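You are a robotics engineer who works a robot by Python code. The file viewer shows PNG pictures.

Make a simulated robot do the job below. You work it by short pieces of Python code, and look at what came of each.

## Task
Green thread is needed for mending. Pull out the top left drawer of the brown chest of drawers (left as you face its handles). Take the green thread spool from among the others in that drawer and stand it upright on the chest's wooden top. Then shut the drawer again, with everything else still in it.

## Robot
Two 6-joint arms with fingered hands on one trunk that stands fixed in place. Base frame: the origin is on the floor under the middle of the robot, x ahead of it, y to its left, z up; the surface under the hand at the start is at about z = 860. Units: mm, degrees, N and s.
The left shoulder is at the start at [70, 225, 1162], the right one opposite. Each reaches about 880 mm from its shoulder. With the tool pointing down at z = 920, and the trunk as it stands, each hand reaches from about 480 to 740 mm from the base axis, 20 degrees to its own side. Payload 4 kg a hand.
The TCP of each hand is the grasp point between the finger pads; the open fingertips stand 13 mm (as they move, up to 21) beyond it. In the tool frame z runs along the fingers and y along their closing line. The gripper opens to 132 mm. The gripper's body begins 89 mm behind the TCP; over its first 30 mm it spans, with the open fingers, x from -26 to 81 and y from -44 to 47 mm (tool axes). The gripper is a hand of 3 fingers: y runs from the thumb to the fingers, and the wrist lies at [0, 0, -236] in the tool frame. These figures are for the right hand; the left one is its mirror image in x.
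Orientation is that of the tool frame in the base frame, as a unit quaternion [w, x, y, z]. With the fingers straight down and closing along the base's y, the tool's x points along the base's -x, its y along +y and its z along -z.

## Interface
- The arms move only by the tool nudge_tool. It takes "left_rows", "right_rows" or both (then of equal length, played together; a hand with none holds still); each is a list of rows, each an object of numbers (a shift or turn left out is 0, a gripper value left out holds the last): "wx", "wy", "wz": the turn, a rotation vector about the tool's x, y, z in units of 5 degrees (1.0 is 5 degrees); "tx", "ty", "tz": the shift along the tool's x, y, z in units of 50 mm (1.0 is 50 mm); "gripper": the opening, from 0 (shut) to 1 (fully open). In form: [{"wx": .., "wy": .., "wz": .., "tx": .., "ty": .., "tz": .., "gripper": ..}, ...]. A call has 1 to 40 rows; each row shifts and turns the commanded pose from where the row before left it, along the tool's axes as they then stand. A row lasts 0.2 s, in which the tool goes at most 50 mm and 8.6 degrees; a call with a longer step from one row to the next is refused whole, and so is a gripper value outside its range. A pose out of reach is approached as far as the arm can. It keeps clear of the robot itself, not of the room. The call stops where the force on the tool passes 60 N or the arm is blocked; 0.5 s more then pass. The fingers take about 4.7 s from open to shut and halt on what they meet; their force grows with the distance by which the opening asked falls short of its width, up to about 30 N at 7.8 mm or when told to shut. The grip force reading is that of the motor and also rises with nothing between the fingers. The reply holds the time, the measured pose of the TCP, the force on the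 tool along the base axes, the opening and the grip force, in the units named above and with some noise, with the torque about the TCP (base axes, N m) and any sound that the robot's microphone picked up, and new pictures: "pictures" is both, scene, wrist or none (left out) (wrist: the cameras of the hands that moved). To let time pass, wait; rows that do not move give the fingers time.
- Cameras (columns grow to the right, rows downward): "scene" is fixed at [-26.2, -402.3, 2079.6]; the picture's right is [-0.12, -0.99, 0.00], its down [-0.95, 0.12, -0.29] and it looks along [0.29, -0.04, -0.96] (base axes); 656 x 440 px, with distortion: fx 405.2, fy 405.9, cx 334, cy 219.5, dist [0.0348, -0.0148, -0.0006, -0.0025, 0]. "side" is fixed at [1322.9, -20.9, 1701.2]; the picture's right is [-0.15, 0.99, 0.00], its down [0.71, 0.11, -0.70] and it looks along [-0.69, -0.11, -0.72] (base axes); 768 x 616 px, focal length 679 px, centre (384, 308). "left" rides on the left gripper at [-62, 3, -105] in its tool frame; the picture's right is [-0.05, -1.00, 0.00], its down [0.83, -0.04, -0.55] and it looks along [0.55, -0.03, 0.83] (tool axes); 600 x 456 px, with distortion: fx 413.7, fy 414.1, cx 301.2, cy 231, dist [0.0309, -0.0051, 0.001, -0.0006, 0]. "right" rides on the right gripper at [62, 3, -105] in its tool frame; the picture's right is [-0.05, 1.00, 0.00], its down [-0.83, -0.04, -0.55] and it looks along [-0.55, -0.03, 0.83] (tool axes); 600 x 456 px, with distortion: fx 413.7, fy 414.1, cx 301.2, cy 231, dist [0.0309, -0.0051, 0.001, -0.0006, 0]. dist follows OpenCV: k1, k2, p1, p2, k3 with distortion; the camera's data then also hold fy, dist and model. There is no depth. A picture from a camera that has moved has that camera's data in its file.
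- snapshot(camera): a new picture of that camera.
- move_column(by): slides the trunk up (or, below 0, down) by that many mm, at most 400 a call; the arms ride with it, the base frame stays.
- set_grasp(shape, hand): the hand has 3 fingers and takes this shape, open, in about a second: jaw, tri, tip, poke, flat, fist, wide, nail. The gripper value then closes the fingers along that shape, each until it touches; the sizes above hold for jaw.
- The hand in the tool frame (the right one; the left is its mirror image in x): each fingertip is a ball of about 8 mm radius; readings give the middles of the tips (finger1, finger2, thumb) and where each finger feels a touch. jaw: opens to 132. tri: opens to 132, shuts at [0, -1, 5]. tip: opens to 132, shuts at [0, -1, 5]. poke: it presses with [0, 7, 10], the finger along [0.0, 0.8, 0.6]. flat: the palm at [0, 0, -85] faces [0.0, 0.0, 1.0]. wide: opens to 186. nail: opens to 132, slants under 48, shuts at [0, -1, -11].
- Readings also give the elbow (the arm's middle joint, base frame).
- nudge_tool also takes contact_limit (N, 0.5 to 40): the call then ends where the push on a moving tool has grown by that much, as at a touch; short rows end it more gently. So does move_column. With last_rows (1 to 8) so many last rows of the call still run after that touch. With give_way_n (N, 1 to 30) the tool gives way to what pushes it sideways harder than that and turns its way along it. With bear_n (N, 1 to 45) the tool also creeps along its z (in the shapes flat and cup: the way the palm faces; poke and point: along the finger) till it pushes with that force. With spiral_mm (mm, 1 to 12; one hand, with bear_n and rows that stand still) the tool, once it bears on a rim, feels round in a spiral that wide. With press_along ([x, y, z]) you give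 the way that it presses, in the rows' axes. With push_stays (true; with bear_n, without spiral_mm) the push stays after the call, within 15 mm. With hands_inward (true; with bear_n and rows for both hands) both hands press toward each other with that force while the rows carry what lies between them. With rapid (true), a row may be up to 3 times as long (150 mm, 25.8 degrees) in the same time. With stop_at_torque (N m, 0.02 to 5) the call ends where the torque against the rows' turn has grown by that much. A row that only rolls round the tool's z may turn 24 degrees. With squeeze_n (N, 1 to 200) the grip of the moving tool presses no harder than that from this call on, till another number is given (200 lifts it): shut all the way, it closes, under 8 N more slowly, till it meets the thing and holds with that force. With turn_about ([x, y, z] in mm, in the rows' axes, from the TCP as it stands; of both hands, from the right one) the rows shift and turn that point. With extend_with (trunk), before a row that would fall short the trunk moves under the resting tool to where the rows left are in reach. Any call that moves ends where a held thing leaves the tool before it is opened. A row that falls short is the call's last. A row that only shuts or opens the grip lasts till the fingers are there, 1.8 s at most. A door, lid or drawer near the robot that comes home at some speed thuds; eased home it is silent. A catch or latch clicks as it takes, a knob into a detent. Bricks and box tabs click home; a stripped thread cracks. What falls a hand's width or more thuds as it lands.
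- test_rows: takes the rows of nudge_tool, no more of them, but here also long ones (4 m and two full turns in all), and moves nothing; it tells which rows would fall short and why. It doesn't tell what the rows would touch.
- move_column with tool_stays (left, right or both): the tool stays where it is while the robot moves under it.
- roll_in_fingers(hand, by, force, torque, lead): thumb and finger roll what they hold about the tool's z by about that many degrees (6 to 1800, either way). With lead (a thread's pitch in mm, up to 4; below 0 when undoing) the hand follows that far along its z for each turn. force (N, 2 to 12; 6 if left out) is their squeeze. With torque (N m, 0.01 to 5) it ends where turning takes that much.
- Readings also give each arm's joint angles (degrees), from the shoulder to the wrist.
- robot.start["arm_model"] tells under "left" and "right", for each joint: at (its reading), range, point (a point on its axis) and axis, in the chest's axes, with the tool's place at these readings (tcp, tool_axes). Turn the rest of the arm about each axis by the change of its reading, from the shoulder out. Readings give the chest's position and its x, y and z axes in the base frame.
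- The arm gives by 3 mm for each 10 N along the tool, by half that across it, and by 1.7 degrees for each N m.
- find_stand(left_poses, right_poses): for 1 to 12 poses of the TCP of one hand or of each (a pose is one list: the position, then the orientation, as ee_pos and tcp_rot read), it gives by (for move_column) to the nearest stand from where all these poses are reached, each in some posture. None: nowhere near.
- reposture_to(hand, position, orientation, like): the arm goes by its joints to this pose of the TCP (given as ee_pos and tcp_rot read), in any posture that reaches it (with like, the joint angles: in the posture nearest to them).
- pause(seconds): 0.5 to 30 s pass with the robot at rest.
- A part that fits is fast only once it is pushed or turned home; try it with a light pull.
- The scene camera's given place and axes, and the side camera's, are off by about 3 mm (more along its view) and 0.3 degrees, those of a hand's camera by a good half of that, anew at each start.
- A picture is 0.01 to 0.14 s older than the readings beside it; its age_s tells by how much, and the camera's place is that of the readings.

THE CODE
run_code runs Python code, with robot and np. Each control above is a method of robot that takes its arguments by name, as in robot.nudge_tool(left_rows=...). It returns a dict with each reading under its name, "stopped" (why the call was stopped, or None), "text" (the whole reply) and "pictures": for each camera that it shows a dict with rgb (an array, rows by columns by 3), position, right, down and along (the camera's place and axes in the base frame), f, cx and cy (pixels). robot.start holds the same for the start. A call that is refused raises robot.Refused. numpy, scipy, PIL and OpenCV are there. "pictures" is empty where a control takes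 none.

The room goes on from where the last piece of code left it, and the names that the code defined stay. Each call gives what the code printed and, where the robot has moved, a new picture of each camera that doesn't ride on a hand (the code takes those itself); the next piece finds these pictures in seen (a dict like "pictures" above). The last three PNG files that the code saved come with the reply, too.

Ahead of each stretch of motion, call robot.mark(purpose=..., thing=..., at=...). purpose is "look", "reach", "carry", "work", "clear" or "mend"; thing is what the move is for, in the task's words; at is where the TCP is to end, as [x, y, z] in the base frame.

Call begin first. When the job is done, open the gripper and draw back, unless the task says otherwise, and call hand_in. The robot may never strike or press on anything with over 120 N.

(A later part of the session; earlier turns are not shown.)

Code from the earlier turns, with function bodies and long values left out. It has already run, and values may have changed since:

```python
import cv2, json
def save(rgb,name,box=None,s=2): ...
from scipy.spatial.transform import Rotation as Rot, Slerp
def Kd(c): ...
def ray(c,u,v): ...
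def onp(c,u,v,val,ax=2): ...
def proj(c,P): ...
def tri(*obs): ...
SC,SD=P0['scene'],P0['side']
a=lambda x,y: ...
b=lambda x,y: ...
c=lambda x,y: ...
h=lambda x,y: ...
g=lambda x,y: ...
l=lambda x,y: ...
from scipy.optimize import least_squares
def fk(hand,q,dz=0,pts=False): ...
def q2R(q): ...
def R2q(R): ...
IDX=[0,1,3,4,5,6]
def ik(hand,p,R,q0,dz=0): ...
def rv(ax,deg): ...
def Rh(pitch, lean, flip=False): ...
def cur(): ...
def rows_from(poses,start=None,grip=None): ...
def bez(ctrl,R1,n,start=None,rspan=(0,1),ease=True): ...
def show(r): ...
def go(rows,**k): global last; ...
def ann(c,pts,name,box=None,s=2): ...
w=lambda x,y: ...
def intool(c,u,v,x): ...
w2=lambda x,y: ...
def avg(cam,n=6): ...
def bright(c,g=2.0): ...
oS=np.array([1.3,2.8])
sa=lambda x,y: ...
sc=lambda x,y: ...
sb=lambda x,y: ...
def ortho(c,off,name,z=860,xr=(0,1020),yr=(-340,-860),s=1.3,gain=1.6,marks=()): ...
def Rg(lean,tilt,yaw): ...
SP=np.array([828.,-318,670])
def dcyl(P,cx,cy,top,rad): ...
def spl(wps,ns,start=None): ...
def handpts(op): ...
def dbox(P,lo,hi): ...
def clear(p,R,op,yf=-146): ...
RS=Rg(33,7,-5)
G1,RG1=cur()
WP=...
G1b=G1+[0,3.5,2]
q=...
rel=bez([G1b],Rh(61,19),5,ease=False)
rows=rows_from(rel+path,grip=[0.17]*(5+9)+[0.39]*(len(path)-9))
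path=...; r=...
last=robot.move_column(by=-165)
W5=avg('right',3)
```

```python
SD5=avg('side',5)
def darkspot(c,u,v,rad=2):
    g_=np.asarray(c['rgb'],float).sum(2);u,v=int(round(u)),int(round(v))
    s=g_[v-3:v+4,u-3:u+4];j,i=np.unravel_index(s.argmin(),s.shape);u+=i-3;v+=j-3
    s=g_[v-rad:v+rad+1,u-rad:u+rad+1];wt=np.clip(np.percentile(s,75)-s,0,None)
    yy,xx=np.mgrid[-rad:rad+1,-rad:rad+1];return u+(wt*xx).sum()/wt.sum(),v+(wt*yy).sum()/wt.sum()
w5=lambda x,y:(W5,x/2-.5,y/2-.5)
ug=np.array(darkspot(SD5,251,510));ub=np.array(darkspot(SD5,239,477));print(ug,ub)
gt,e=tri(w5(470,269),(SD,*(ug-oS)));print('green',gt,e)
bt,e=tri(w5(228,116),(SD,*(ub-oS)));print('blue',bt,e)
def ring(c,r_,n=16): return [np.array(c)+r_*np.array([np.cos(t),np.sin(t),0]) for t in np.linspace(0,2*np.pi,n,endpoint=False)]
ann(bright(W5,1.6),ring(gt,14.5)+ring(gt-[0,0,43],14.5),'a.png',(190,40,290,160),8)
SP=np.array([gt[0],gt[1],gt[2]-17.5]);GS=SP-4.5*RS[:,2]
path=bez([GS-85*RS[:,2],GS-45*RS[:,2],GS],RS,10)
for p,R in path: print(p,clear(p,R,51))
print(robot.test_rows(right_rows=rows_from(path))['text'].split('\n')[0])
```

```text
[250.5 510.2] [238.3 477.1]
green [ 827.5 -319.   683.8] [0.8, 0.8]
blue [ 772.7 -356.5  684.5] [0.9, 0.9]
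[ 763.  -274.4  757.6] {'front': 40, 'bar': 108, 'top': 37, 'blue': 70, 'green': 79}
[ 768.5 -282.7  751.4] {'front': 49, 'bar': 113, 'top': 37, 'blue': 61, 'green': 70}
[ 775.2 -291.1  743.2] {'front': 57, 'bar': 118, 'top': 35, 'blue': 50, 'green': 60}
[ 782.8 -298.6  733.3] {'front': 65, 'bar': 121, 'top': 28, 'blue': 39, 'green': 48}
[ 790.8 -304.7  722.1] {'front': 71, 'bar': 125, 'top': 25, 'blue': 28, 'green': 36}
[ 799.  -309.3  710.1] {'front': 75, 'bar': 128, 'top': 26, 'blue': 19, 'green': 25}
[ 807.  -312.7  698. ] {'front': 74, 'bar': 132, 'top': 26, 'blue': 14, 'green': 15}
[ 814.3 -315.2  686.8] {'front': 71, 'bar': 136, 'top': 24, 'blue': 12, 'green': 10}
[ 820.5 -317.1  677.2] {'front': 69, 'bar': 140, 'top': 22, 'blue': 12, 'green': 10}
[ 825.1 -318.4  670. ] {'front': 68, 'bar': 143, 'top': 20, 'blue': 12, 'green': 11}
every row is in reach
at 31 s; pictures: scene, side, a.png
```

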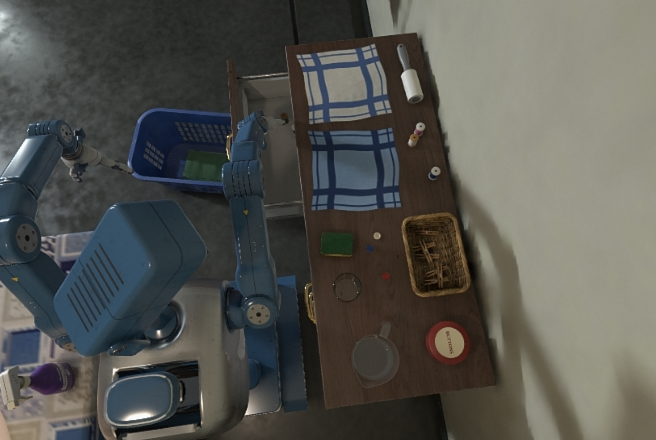

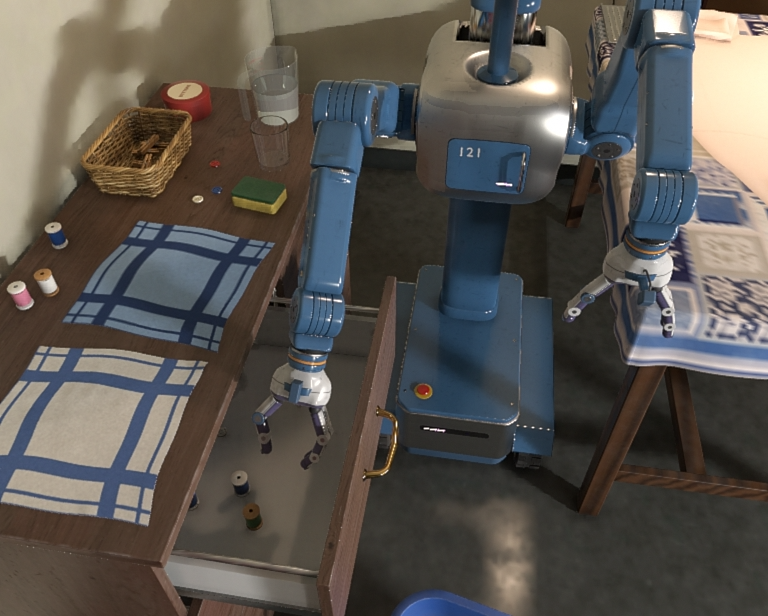

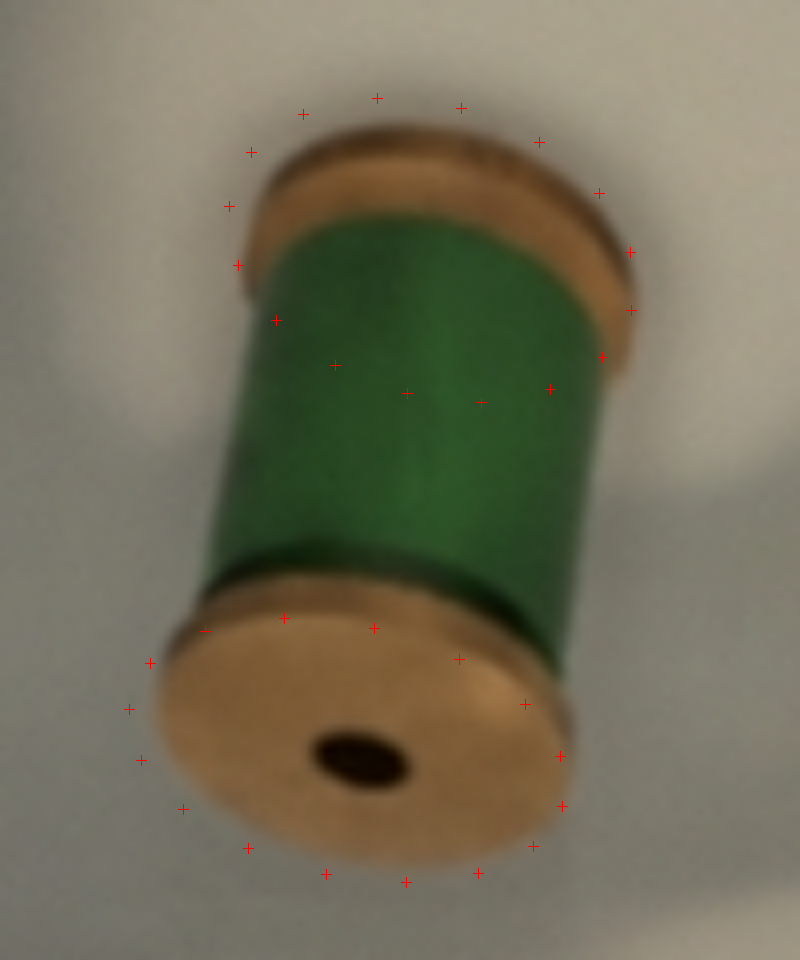

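```python
SP=np.array([827.5,-318.2,666.5]);GS=SP-4.5*RS[:,2]+0.8*RS[:,1]
robot.mark(purpose='reach',thing='green thread spool',at=GS.tolist())
r=go(rows_from(bez([GS-85*RS[:,2],GS-45*RS[:,2],GS],RS,11)),pictures='wrist')
W6=r['pictures']['right'];p,R=cur();T=np.array(last['right_fingertips'])@R.T+p;print(GS,T)
ann(bright(W6,1.6),ring([827.5,-318.2,684],13.8)+ring([827.5,-318.2,643.5],13.8)+list(T),'a.png')
SD6=avg('side',3);ann(bright(SD6,1.6),[],'b.png',(190,400,330,560),6)
```

```text
time_s: 33.5
right_ee_pos: [827.0, -316.4, 669.6]
right_tcp_rot: [0.277, 0.023, 0.958, -0.071]
right_ft_force: [-0.3, -0.4, 0.3]
right_wrist_torque: [-0.05, 0.01, -0.02]
right_opening: 50.8
right_grasp_force: 0.0
right_shape: jaw
right_fingertips: [[12.2, 33.3, 4.5], [-12.2, 33.0, 4.8], [0.6, -35.2, 4.0]]
right_joint angles: [96.7, 5.4, 0.0, 35.0, -12.9, -28.4, -83.1]
right_elbow: [393.3, -255.3, 1003.0]
right joints allow a turn about the tool's z of: [260.0, -80.0]
trunk travel left (down, up): [-530.0, 310.0]
chest position: [19.5, 0.4, 996.6]
[ 825.2 -316.7  670.1] [[ 821.8 -284.1  655.2]
 [ 842.6 -284.5  668. ]
 [ 825.7 -351.8  670.3]]
at 33 s; pictures: scene, side, a.png, b.png
```

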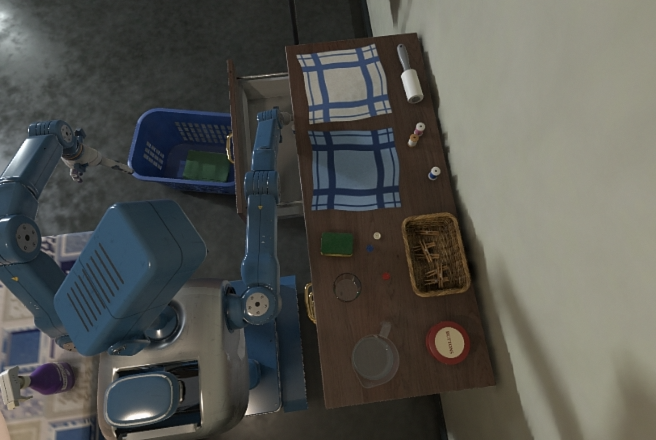

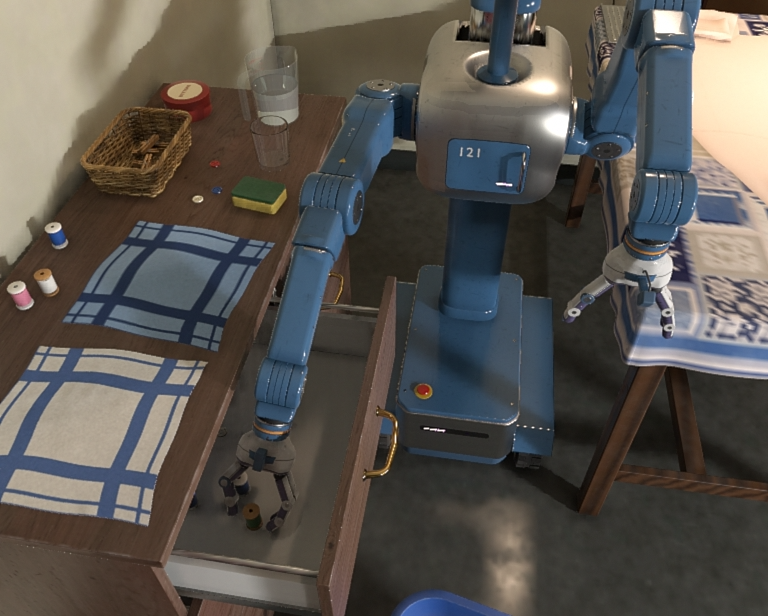

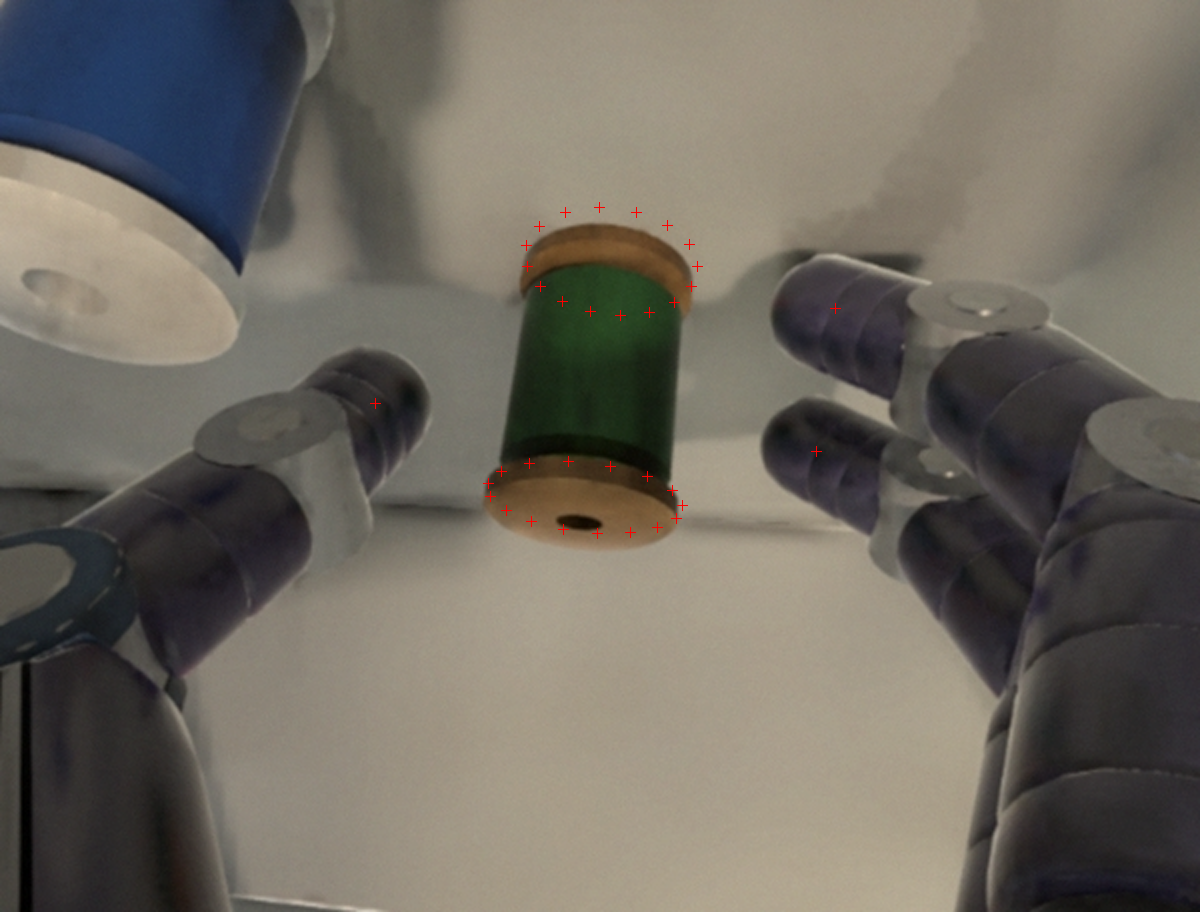

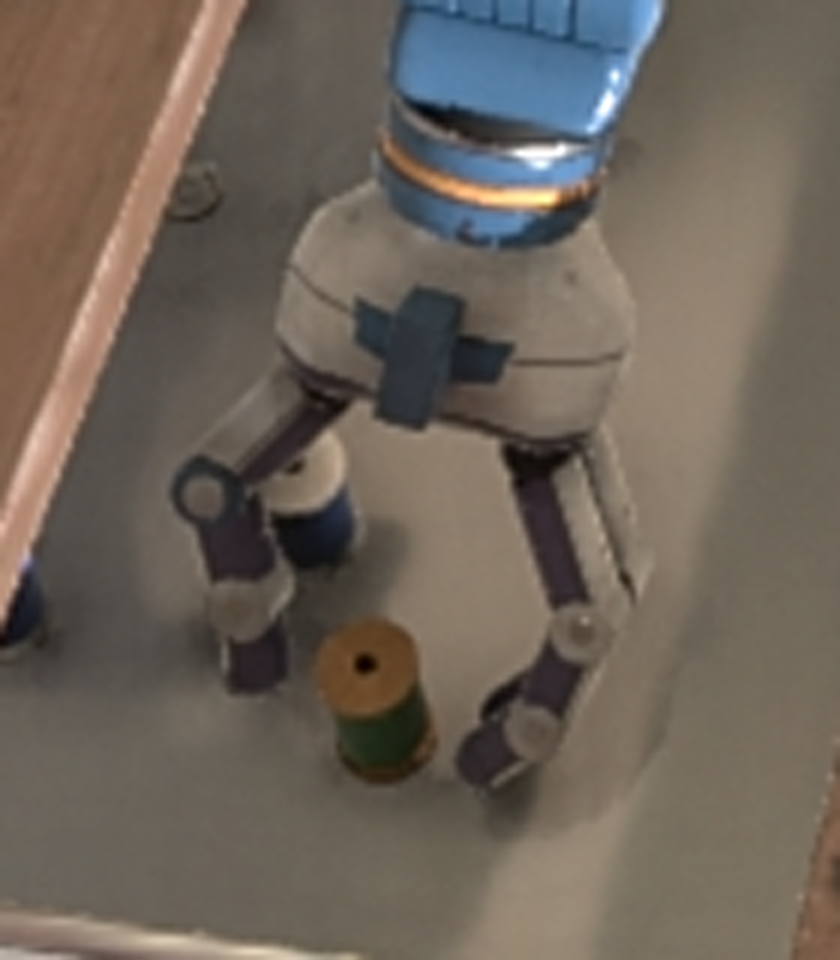

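```python
w6=lambda x,y:(W6,x/2-.5,y/2-.5)
ug=np.array(darkspot(SD6,251,510))
print(proj(SD,T),'seen thumb',190+256/6-.5,400+664/6-.5,'finger2',190+486/6-.5,400+758/6-.5)
print(tri(w6(579,522),(SD,*(ug-oS))),tri(w6(579,522),w5(470,269)),tri(w6(66,292),w5(228,116)),tri(w6(66,292),(SD,*(ub-oS))))
for nm,cm,l_,r_ in (('W5',w5,(420,252),(524,270)),('W6',w6,(485,497),(677,515))):
    cam=cm(0,0)[0];d=(np.array([827.5,-318.5,686])-cam['position'])@cam['along'];print(nm,d,np.hypot(l_[0]-r_[0],l_[1]-r_[1])/2*d/413.7)
```

```text
[[273.4 515.9]
 [268.8 523.9]
 [231.8 507.8]] seen thumb 232.16666666666666 510.1666666666667 finger2 270.5 525.8333333333334
(array([ 828.6, -319. ,  686.8]), [0.1, 0.1]) (array([ 820.4, -316.4,  689.3]), [1.0, 1.0]) (array([ 767.2, -349.8,  691. ]), [0.7, 0.7]) (array([ 773.8, -356.3,  687. ]), [0.3, 0.3])
W5 220.90453 28.179397334179775
W6 116.59828999999998 27.175533315667593
at 33 s; pictures: none, as the robot has not moved
```

```python
p,R=cur()
rows=rows_from([(p+[0,-.3,1.5],R),(p+[0,-.6,3],R)],grip=0.0)+[dict(gripper=0.0)]
r=go(rows,squeeze_n=8,pictures='wrist')
W7=r['pictures']['right'];p,R=cur();T=np.array(last['right_fingertips'])@R.T+p;print(T)
ann(bright(W7,1.6),ring([828.8,-319,687],13.8)+ring([828.8,-319,646.5],13.8)+list(T),'a.png')
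SD7=avg('side',3);ann(bright(SD7,1.6),[],'b.png',(190,400,330,560),6)
```

```text
time_s: 35.2
right_ee_pos: [825.0, -316.1, 672.4]
right_tcp_rot: [0.279, 0.025, 0.957, -0.071]
right_ft_force: [-0.2, -0.1, -0.4]
right_wrist_torque: [-0.02, 0.01, 0.03]
right_opening: 7.0
right_grasp_force: 4.6
right_shape: jaw
right_fingertips: [[11.5, 12.8, 6.4], [-12.3, 13.9, 5.8], [-0.3, -14.1, 5.9]]
right_touch: [[6.7, 9.7, 9.4], [-7.4, 9.1, 2.6], [-2.7, -7.4, 1.9]]
right_joint angles: [97.9, 5.5, 0.0, 37.1, -13.5, -27.4, -82.5]
right_elbow: [392.3, -258.0, 1015.8]
right joints allow a turn about the tool's z of: [260.0, -80.0]
trunk travel left (down, up): [-530.0, 310.0]
chest position: [19.4, 0.3, 996.6]
[[ 819.8 -304.3  659.3]
 [ 839.7 -303.3  672.5]
 [ 827.2 -330.9  669.4]]
at 35 s; pictures: scene, side, a.png, b.png
```

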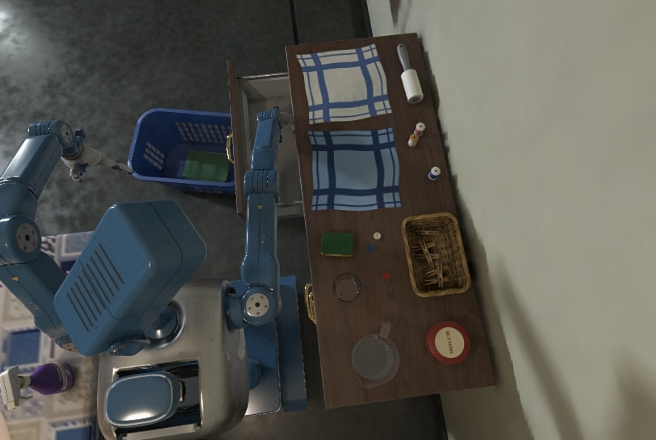

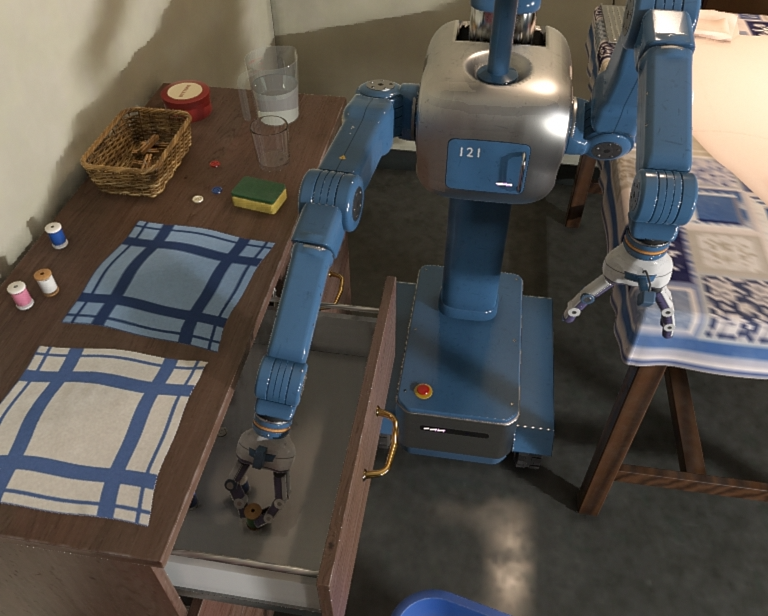

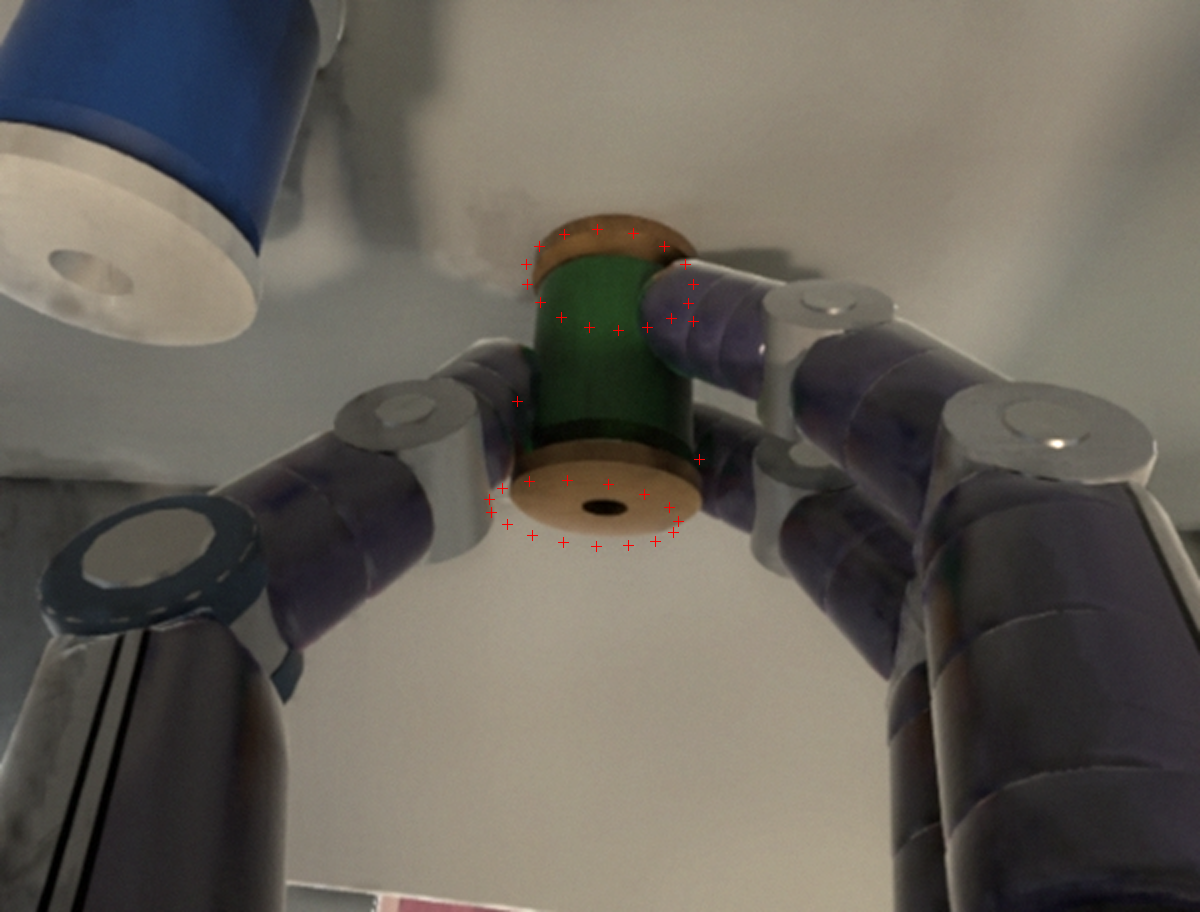

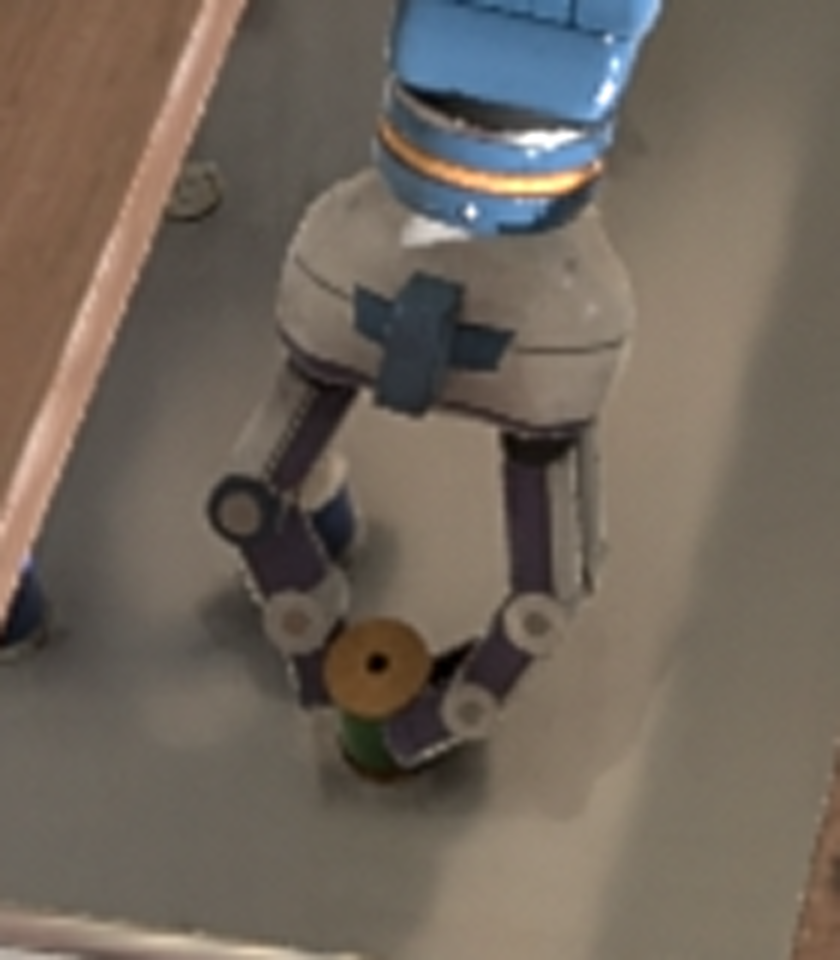

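```python
PL=np.array([405.,-718,860])
robot.mark(purpose='carry',thing='green thread spool',at=[403,-716,887])
p,R=cur()
r=go(rows_from(bez([p+[-4,3,45],[790,-274,770]],R,8)),pictures='wrist')
W8=r['pictures']['right'];ann(bright(W8,1.6),[],'a.png')
if not r['stopped'] and r['right_opening']>3 and r['right_grasp_force']>2:
    last=robot.move_column(by=165);show(last)
    W9=avg('right',2);ann(bright(W9,1.4),[],'b.png',(200,60,400,300),5)
    SD9=avg('side',3);ann(bright(SD9,1.4),[],'c.png',(200,330,330,460),7)
```

```text
time_s: 37.9
right_ee_pos: [789.7, -274.9, 769.2]
right_tcp_rot: [0.281, 0.024, 0.956, -0.073]
right_ft_force: [-0.2, -0.1, -0.7]
right_wrist_torque: [0.03, -0.03, -0.03]
right_opening: 8.7
right_grasp_force: 6.7
right_shape: jaw
right_fingertips: [[12.3, 11.9, 4.4], [-11.8, 12.4, 5.9], [-0.2, -12.2, 4.1]]
right_touch: [[7.3, 8.0, 7.5], [-9.3, 10.1, 1.6], [-1.1, -6.0, 2.7]]
right_joint angles: [119.8, 1.6, 0.0, 63.8, -22.5, -23.5, -70.5]
right_elbow: [366.5, -232.2, 1131.1]
right joints allow a turn about the tool's z of: [240.0, -100.0]
trunk travel left (down, up): [-530.0, 310.0]
chest position: [19.7, 0.2, 996.6]
time_s: 40.4
right_ee_pos: [790.5, -276.5, 933.9]
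right_tcp_rot: [0.281, 0.024, 0.957, -0.072]
right_ft_force: [0.3, 0.4, 0.0]
right_wrist_torque: [-0.01, 0.01, 0.01]
right_opening: 9.2
right_grasp_force: 7.9
right_shape: jaw
right_fingertips: [[12.3, 11.9, 4.4], [-11.6, 13.2, 5.3], [-0.2, -12.2, 4.1]]
right_touch: [[5.9, 8.5, 9.2], [-8.5, 8.9, 2.8], [-0.3, -6.7, 2.5]]
right_joint angles: [120.2, 1.7, 0.0, 64.9, -22.9, -22.8, -70.1]
right_elbow: [364.9, -236.1, 1298.7]
trunk travel left (down, up): [-695.0, 145.0]
chest position: [23.1, 0.4, 1162.1]
at 40 s; pictures: scene, side, a.png, b.png, c.png
```

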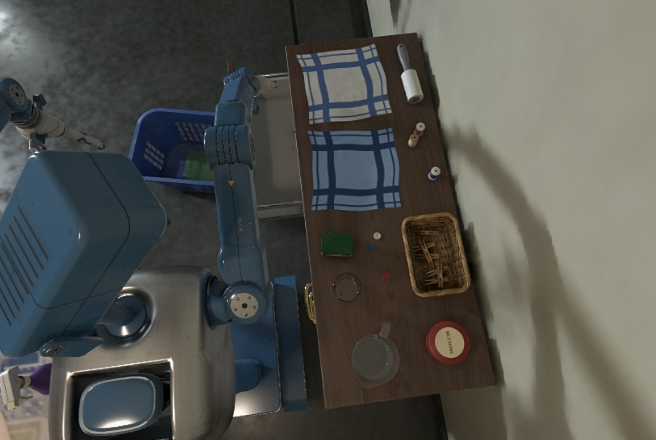

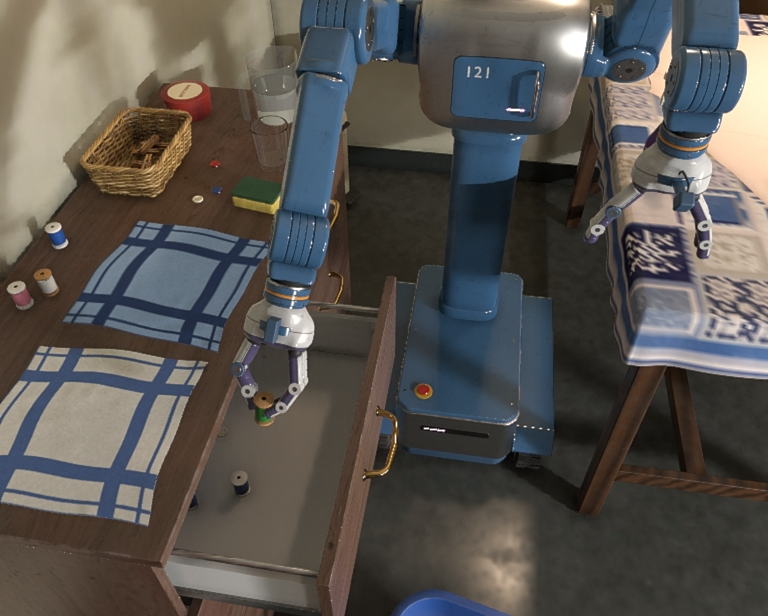

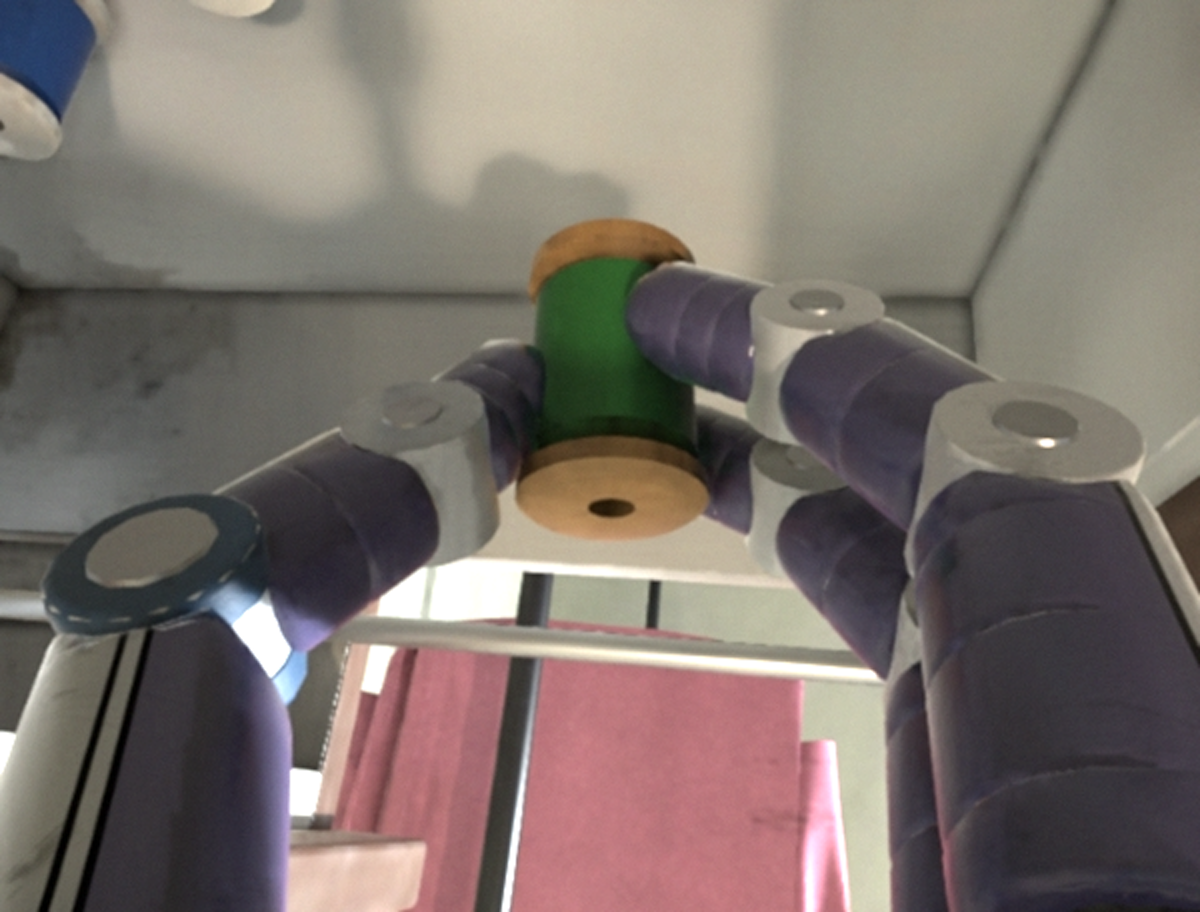

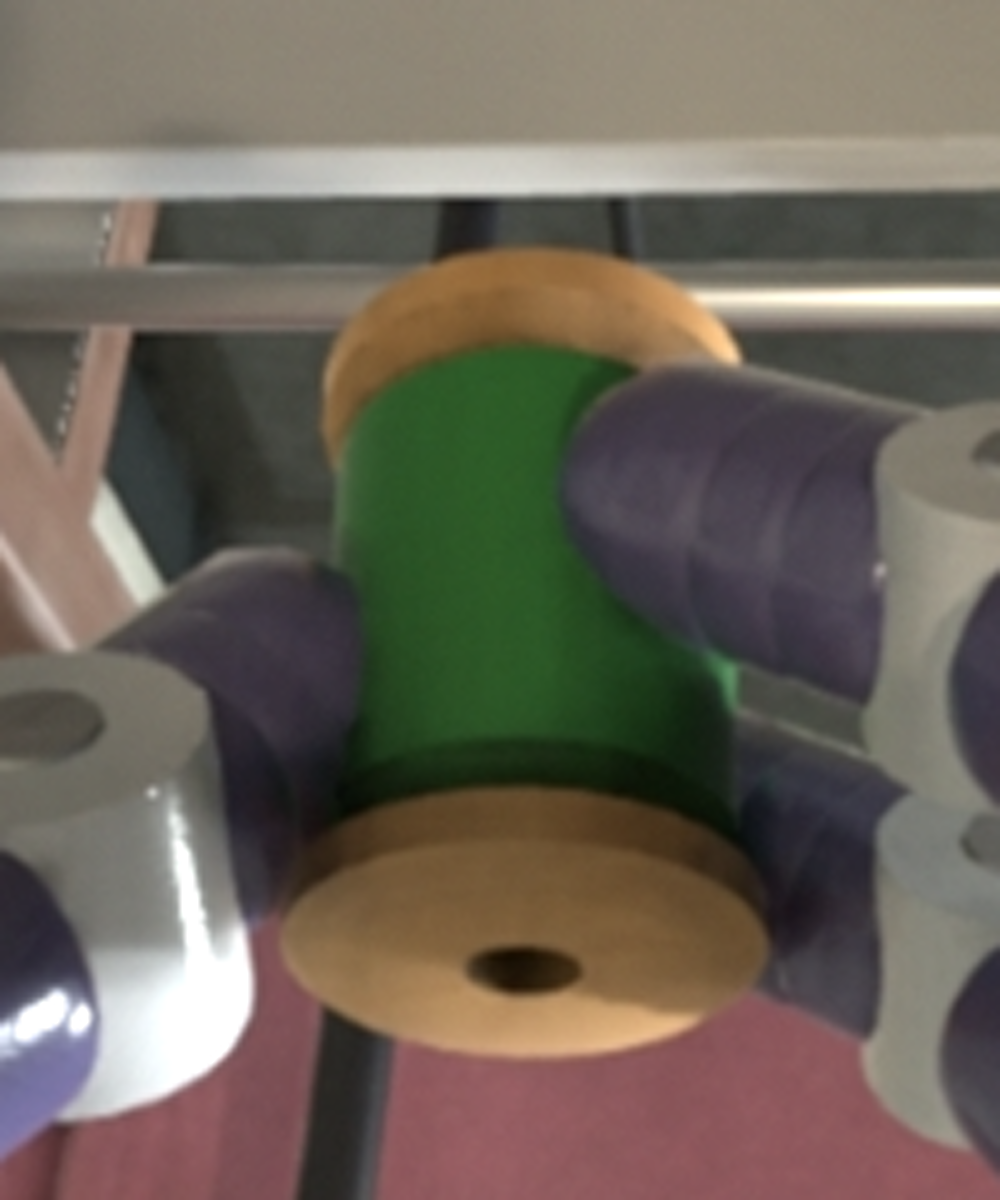

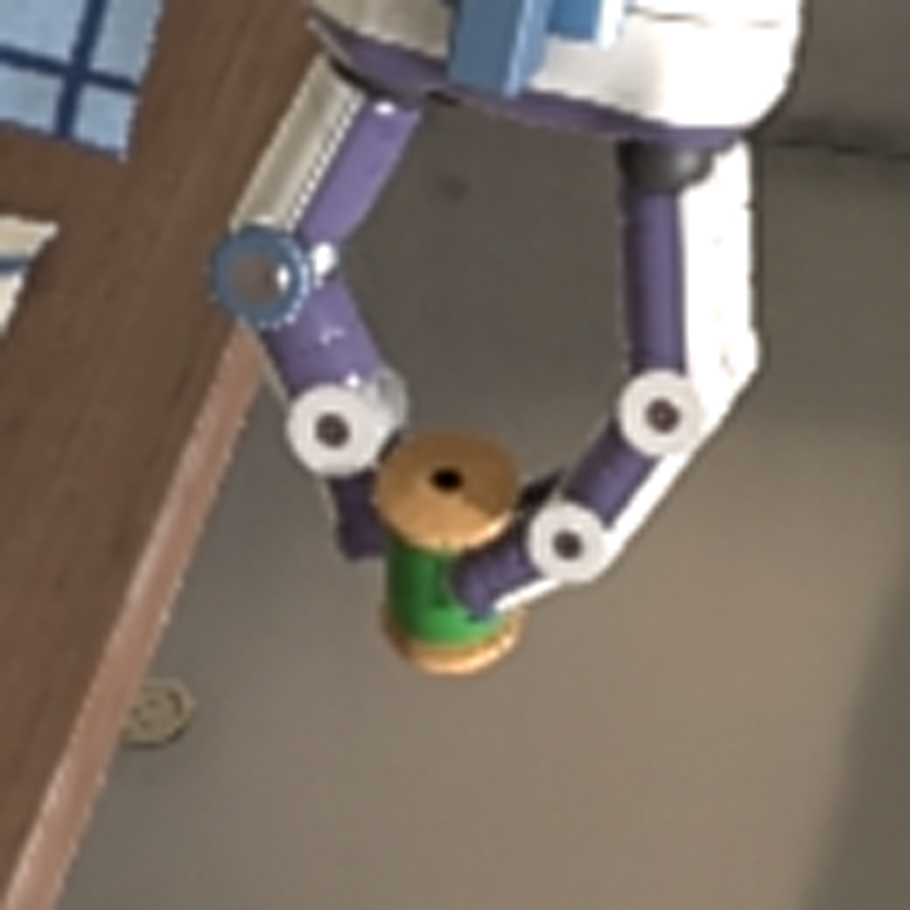

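```python
def fitspool(cam,top,bot,hole,p,R,rad=13.8,Ht=40.7):
    def circ(c,n):
        u=np.cross(n,[1,0,0]);u/=np.linalg.norm(u);v=np.cross(n,u);t=np.linspace(0,2*np.pi,720)[:,None]
        return c+rad*(np.cos(t)*u+np.sin(t)*v)
    def un(x):
        n=np.array([x[3],x[4],1.]);return x[:3],n/np.linalg.norm(n)
    def f(x):
        c_,n=un(x);res=[]
        for pts,cc in ((top,c_),(bot,c_-Ht*n)):
            C=proj(cam,circ(cc,n)).astype(np.float32)
            res+=[cv2.pointPolygonTest(C.reshape(-1,1,2),(float(u),float(v)),True) for u,v in pts]
        return np.r_[res,.3*(proj(cam,c_)[0]-hole)]
    s=least_squares(lambda y:f(np.r_[p+y[:3],y[3:]/40]),np.array([2,1,14,-3,3.]),diff_step=1e-2)
    c_,n=un(np.r_[p+s.x[:3],s.x[3:]/40]);return c_,n,np.abs(s.fun).max()
z5=lambda L:[(200+x/5-.5,60+y/5-.5) for x,y in L]
p,R=cur()
ct,n,e=fitspool(W9,z5([(281,938),(770,945),(520,838),(530,1057),(380,1030),(680,1026),(380,860),(670,862)]),z5([(530,247),(440,262),(375,298),(630,262),(700,303)]),z5([(524,968)])[0],p,R)
print(ct,n.round(3).tolist(),e,np.degrees(np.arccos(n[2])))
print('side check',(proj(SD,[ct,ct-40.7*n])+oS+.5-[200,330])*7)
nT=R.T@n;bT=R.T@(ct-40.7*n-p);print(nT.round(3).tolist(),bT)
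def upright(R,nT):
    n=R@nT;ax=np.cross(n,[0,0,1]);return Rot.from_rotvec(ax/np.linalg.norm(ax)*np.arccos(n[2])).as_matrix()@R
Ru=upright(R,nT);print(Ru.round(2).tolist())
for yaw in (-45,-55):
    RP=rv([0,0,1],yaw)@Ru;GP=PL-RP@bT
    q,e=ik('right',GP,RP,last['right_joint angles']);print(yaw,GP,np.round(q[IDX]),e,fk('right',q,0,True)[2][3])
    hp=[(GP+RP@v,r_) for v,r_ in handpts(45)]
    print(' blue',min(dcyl(P,440,-782,905,15)-r_ for P,r_ in hp),'white',min(dcyl(P,565,-738,905,15)-r_ for P,r_ in hp),'basket',min(dbox(P,[60,-830,860],[305,-640,960])-r_ for P,r_ in hp),'low',min(P[2]-r_ for P,r_ in hp))
```

```text
[ 792.  -272.6  945.7] [-0.085, 0.09, 0.992] 0.9814709254112293 7.127370639683636
side check [[450.6 489.3]
 [453.9 621. ]]
[-0.465, -0.041, -0.885] [11.3  4.2 26.4]
[[-0.88, 0.08, 0.46], [0.05, 1.0, -0.07], [-0.46, -0.04, -0.88]]
-45 [ 401.2 -718.2  888.8] [ 170.   90.   76. -107.  -66.  -48.] 67.4449501624066 [ 120.9 -547.2 1154.6]
 blue 50.64474212703804 white 109.97580712202213 basket 11.181211502166981 low 869.2492335059528
-55 [ 401.3 -717.5  888.8] [ 170.   90.   80. -112.  -70.  -34.] 56.82227889194285 [ 120.8 -547.2 1154. ]
 blue 45.86999142478261 white 104.3746320410527 basket 27.869697105197076 low 869.2492335059528
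at 40 s; pictures: none, as the robot has not moved
```

```python
for cand in ([405,-718],[430,-712],[460,-718],[490,-725],[500,-740],[657,-700]):
  for yaw in (-45,-60,-75,-90,-105):
    RP=rv([0,0,1],yaw)@Ru;GP=np.r_[cand,860]-RP@bT
    q,e=ik('right',GP,RP,[130,50,0,70,-70,-50,-60])
    if e>1: continue
    hp=[(GP+RP@v,r_) for v,r_ in handpts(45)]
    print(cand,yaw,np.round(q[IDX]),'elbow',fk('right',q,0,True)[2][3].round(),' blue',round(min(dcyl(P,440,-782,905,15)-r_ for P,r_ in hp)),'white',round(min(dcyl(P,563,-738,905,15)-r_ for P,r_ in hp)))
```

```text
[405, -718] -105 [149.  71.  79. -94. -71.  19.] elbow [ 172. -530. 1234.]  blue 22 white 81
[430, -712] -90 [ 153.   74.   83. -100.  -68.    9.] elbow [ 160. -534. 1226.]  blue 36 white 67
[430, -712] -105 [140.  62.  75. -83. -65.  18.] elbow [ 213. -510. 1254.]  blue 29 white 61
[460, -718] -75 [ 152.   73.   81. -100.  -60.   -5.] elbow [ 164. -533. 1228.]  blue 36 white 42
[460, -718] -90 [140.  62.  75. -85. -58.   6.] elbow [ 215. -508. 1255.]  blue 45 white 37
[460, -718] -105 [130.  54.  66. -70. -61.  13.] elbow [ 257. -486. 1255.]  blue 38 white 33
[490, -725] -45 [ 170.   90.   79. -109.  -60.  -44.] elbow [ 121. -547. 1156.]  blue 13 white 27
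[490, -725] -60 [149.  71.  78. -95. -50. -22.] elbow [ 173. -529. 1233.]  blue 23 white 20
[490, -725] -75 [139.  61.  73. -84. -50.  -8.] elbow [ 218. -507. 1254.]  blue 30 white 12
[490, -725] -90 [130.  54.  65. -71. -54.   0.] elbow [ 259. -485. 1255.]  blue 39 white 8
[490, -725] -105 [121.  48.  54. -58. -60.   5.] elbow [ 293. -465. 1239.]  blue 47 white 6
[500, -740] -45 [151.  75.  73. -90. -45. -45.] elbow [ 159. -536. 1218.]  blue 3 white 12
[500, -740] -60 [142.  66.  72. -85. -45. -27.] elbow [ 198. -519. 1242.]  blue 11 white 3
[500, -740] -75 [133.  58.  67. -76. -48. -14.] elbow [ 238. -499. 1252.]  blue 21 white -3
[500, -740] -90 [124.  52.  58. -64. -53.  -6.] elbow [ 275. -478. 1245.]  blue 28 white -2
[500, -740] -105 [114.  46.  45. -50. -61.  -1.] elbow [ 308. -458. 1219.]  blue 37 white -10
[657, -700] -45 [104.  39.  31. -21. -43. -69.] elbow [ 341. -429. 1185.]  blue 146 white 23
[657, -700] -60 [ 91.  35.  11. -18. -57. -55.] elbow [ 354. -412. 1128.]  blue 149 white 28
at 40 s; pictures: none, as the robot has not moved
```

```python
PL=np.array([458.,-720,860]);RP=rv([0,0,1],-85)@Ru;GP=PL-RP@bT
path=bez([[720,-500,965],GP+[15,25,90],GP+[0,0,18]],RP,22,rspan=(0,.88))
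rows=rows_from(path);t=robot.test_rows(right_rows=rows)['text'].split('\n')[0];print(t,max(np.linalg.norm([x['tx'],x['ty'],x['tz']])*50 for x in rows),max(np.linalg.norm([x['wx'],x['wy'],x['wz']])*5 for x in rows))
cl=min(min(dcyl(p+R@v,563,-738,905,15)-r_ for v,r_ in handpts(12)) for p,R in path);print(cl)
if 'every' in t and cl>25:
    robot.mark(purpose='carry',thing='green thread spool',at=GP.tolist())
    r=go(rows)
    W10=avg('right',2);ann(bright(W10,1.3),ring(PL,13.8),'a.png');ann(bright(W10,1.4),[],'b.png',(200,60,400,300),5)
    ann(bright(avg('side',2),1.4),[],'c.png',(0,170,180,330),5)
```

```text
every row is in reach 38.7539226795383 5.494617928057996
55.71373946749151
time_s: 45.4
right_ee_pos: [454.6, -715.4, 906.4]
right_tcp_rot: [0.154, 0.681, 0.691, -0.185]
right_ft_force: [-0.6, -0.2, 0.0]
right_wrist_torque: [-0.01, 0.03, 0.01]
right_opening: 9.2
right_grasp_force: 7.9
right_shape: jaw
right_fingertips: [[12.3, 11.9, 4.4], [-11.6, 13.2, 5.3], [-0.2, -12.2, 4.1]]
right_touch: [[7.3, 8.0, 8.9], [-7.5, 8.8, 2.1], [-0.8, -7.2, 3.5]]
right_joint angles: [148.0, 66.7, 0.0, 78.6, -92.3, -62.2, 2.4]
right_elbow: [163.6, -519.5, 1253.1]
right joints allow a turn about the tool's z of: [170.0, -170.0]
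trunk travel left (down, up): [-695.0, 145.0]
chest position: [22.6, 0.3, 1162.1]
at 45 s; pictures: scene, side, a.png, b.png, c.png
```

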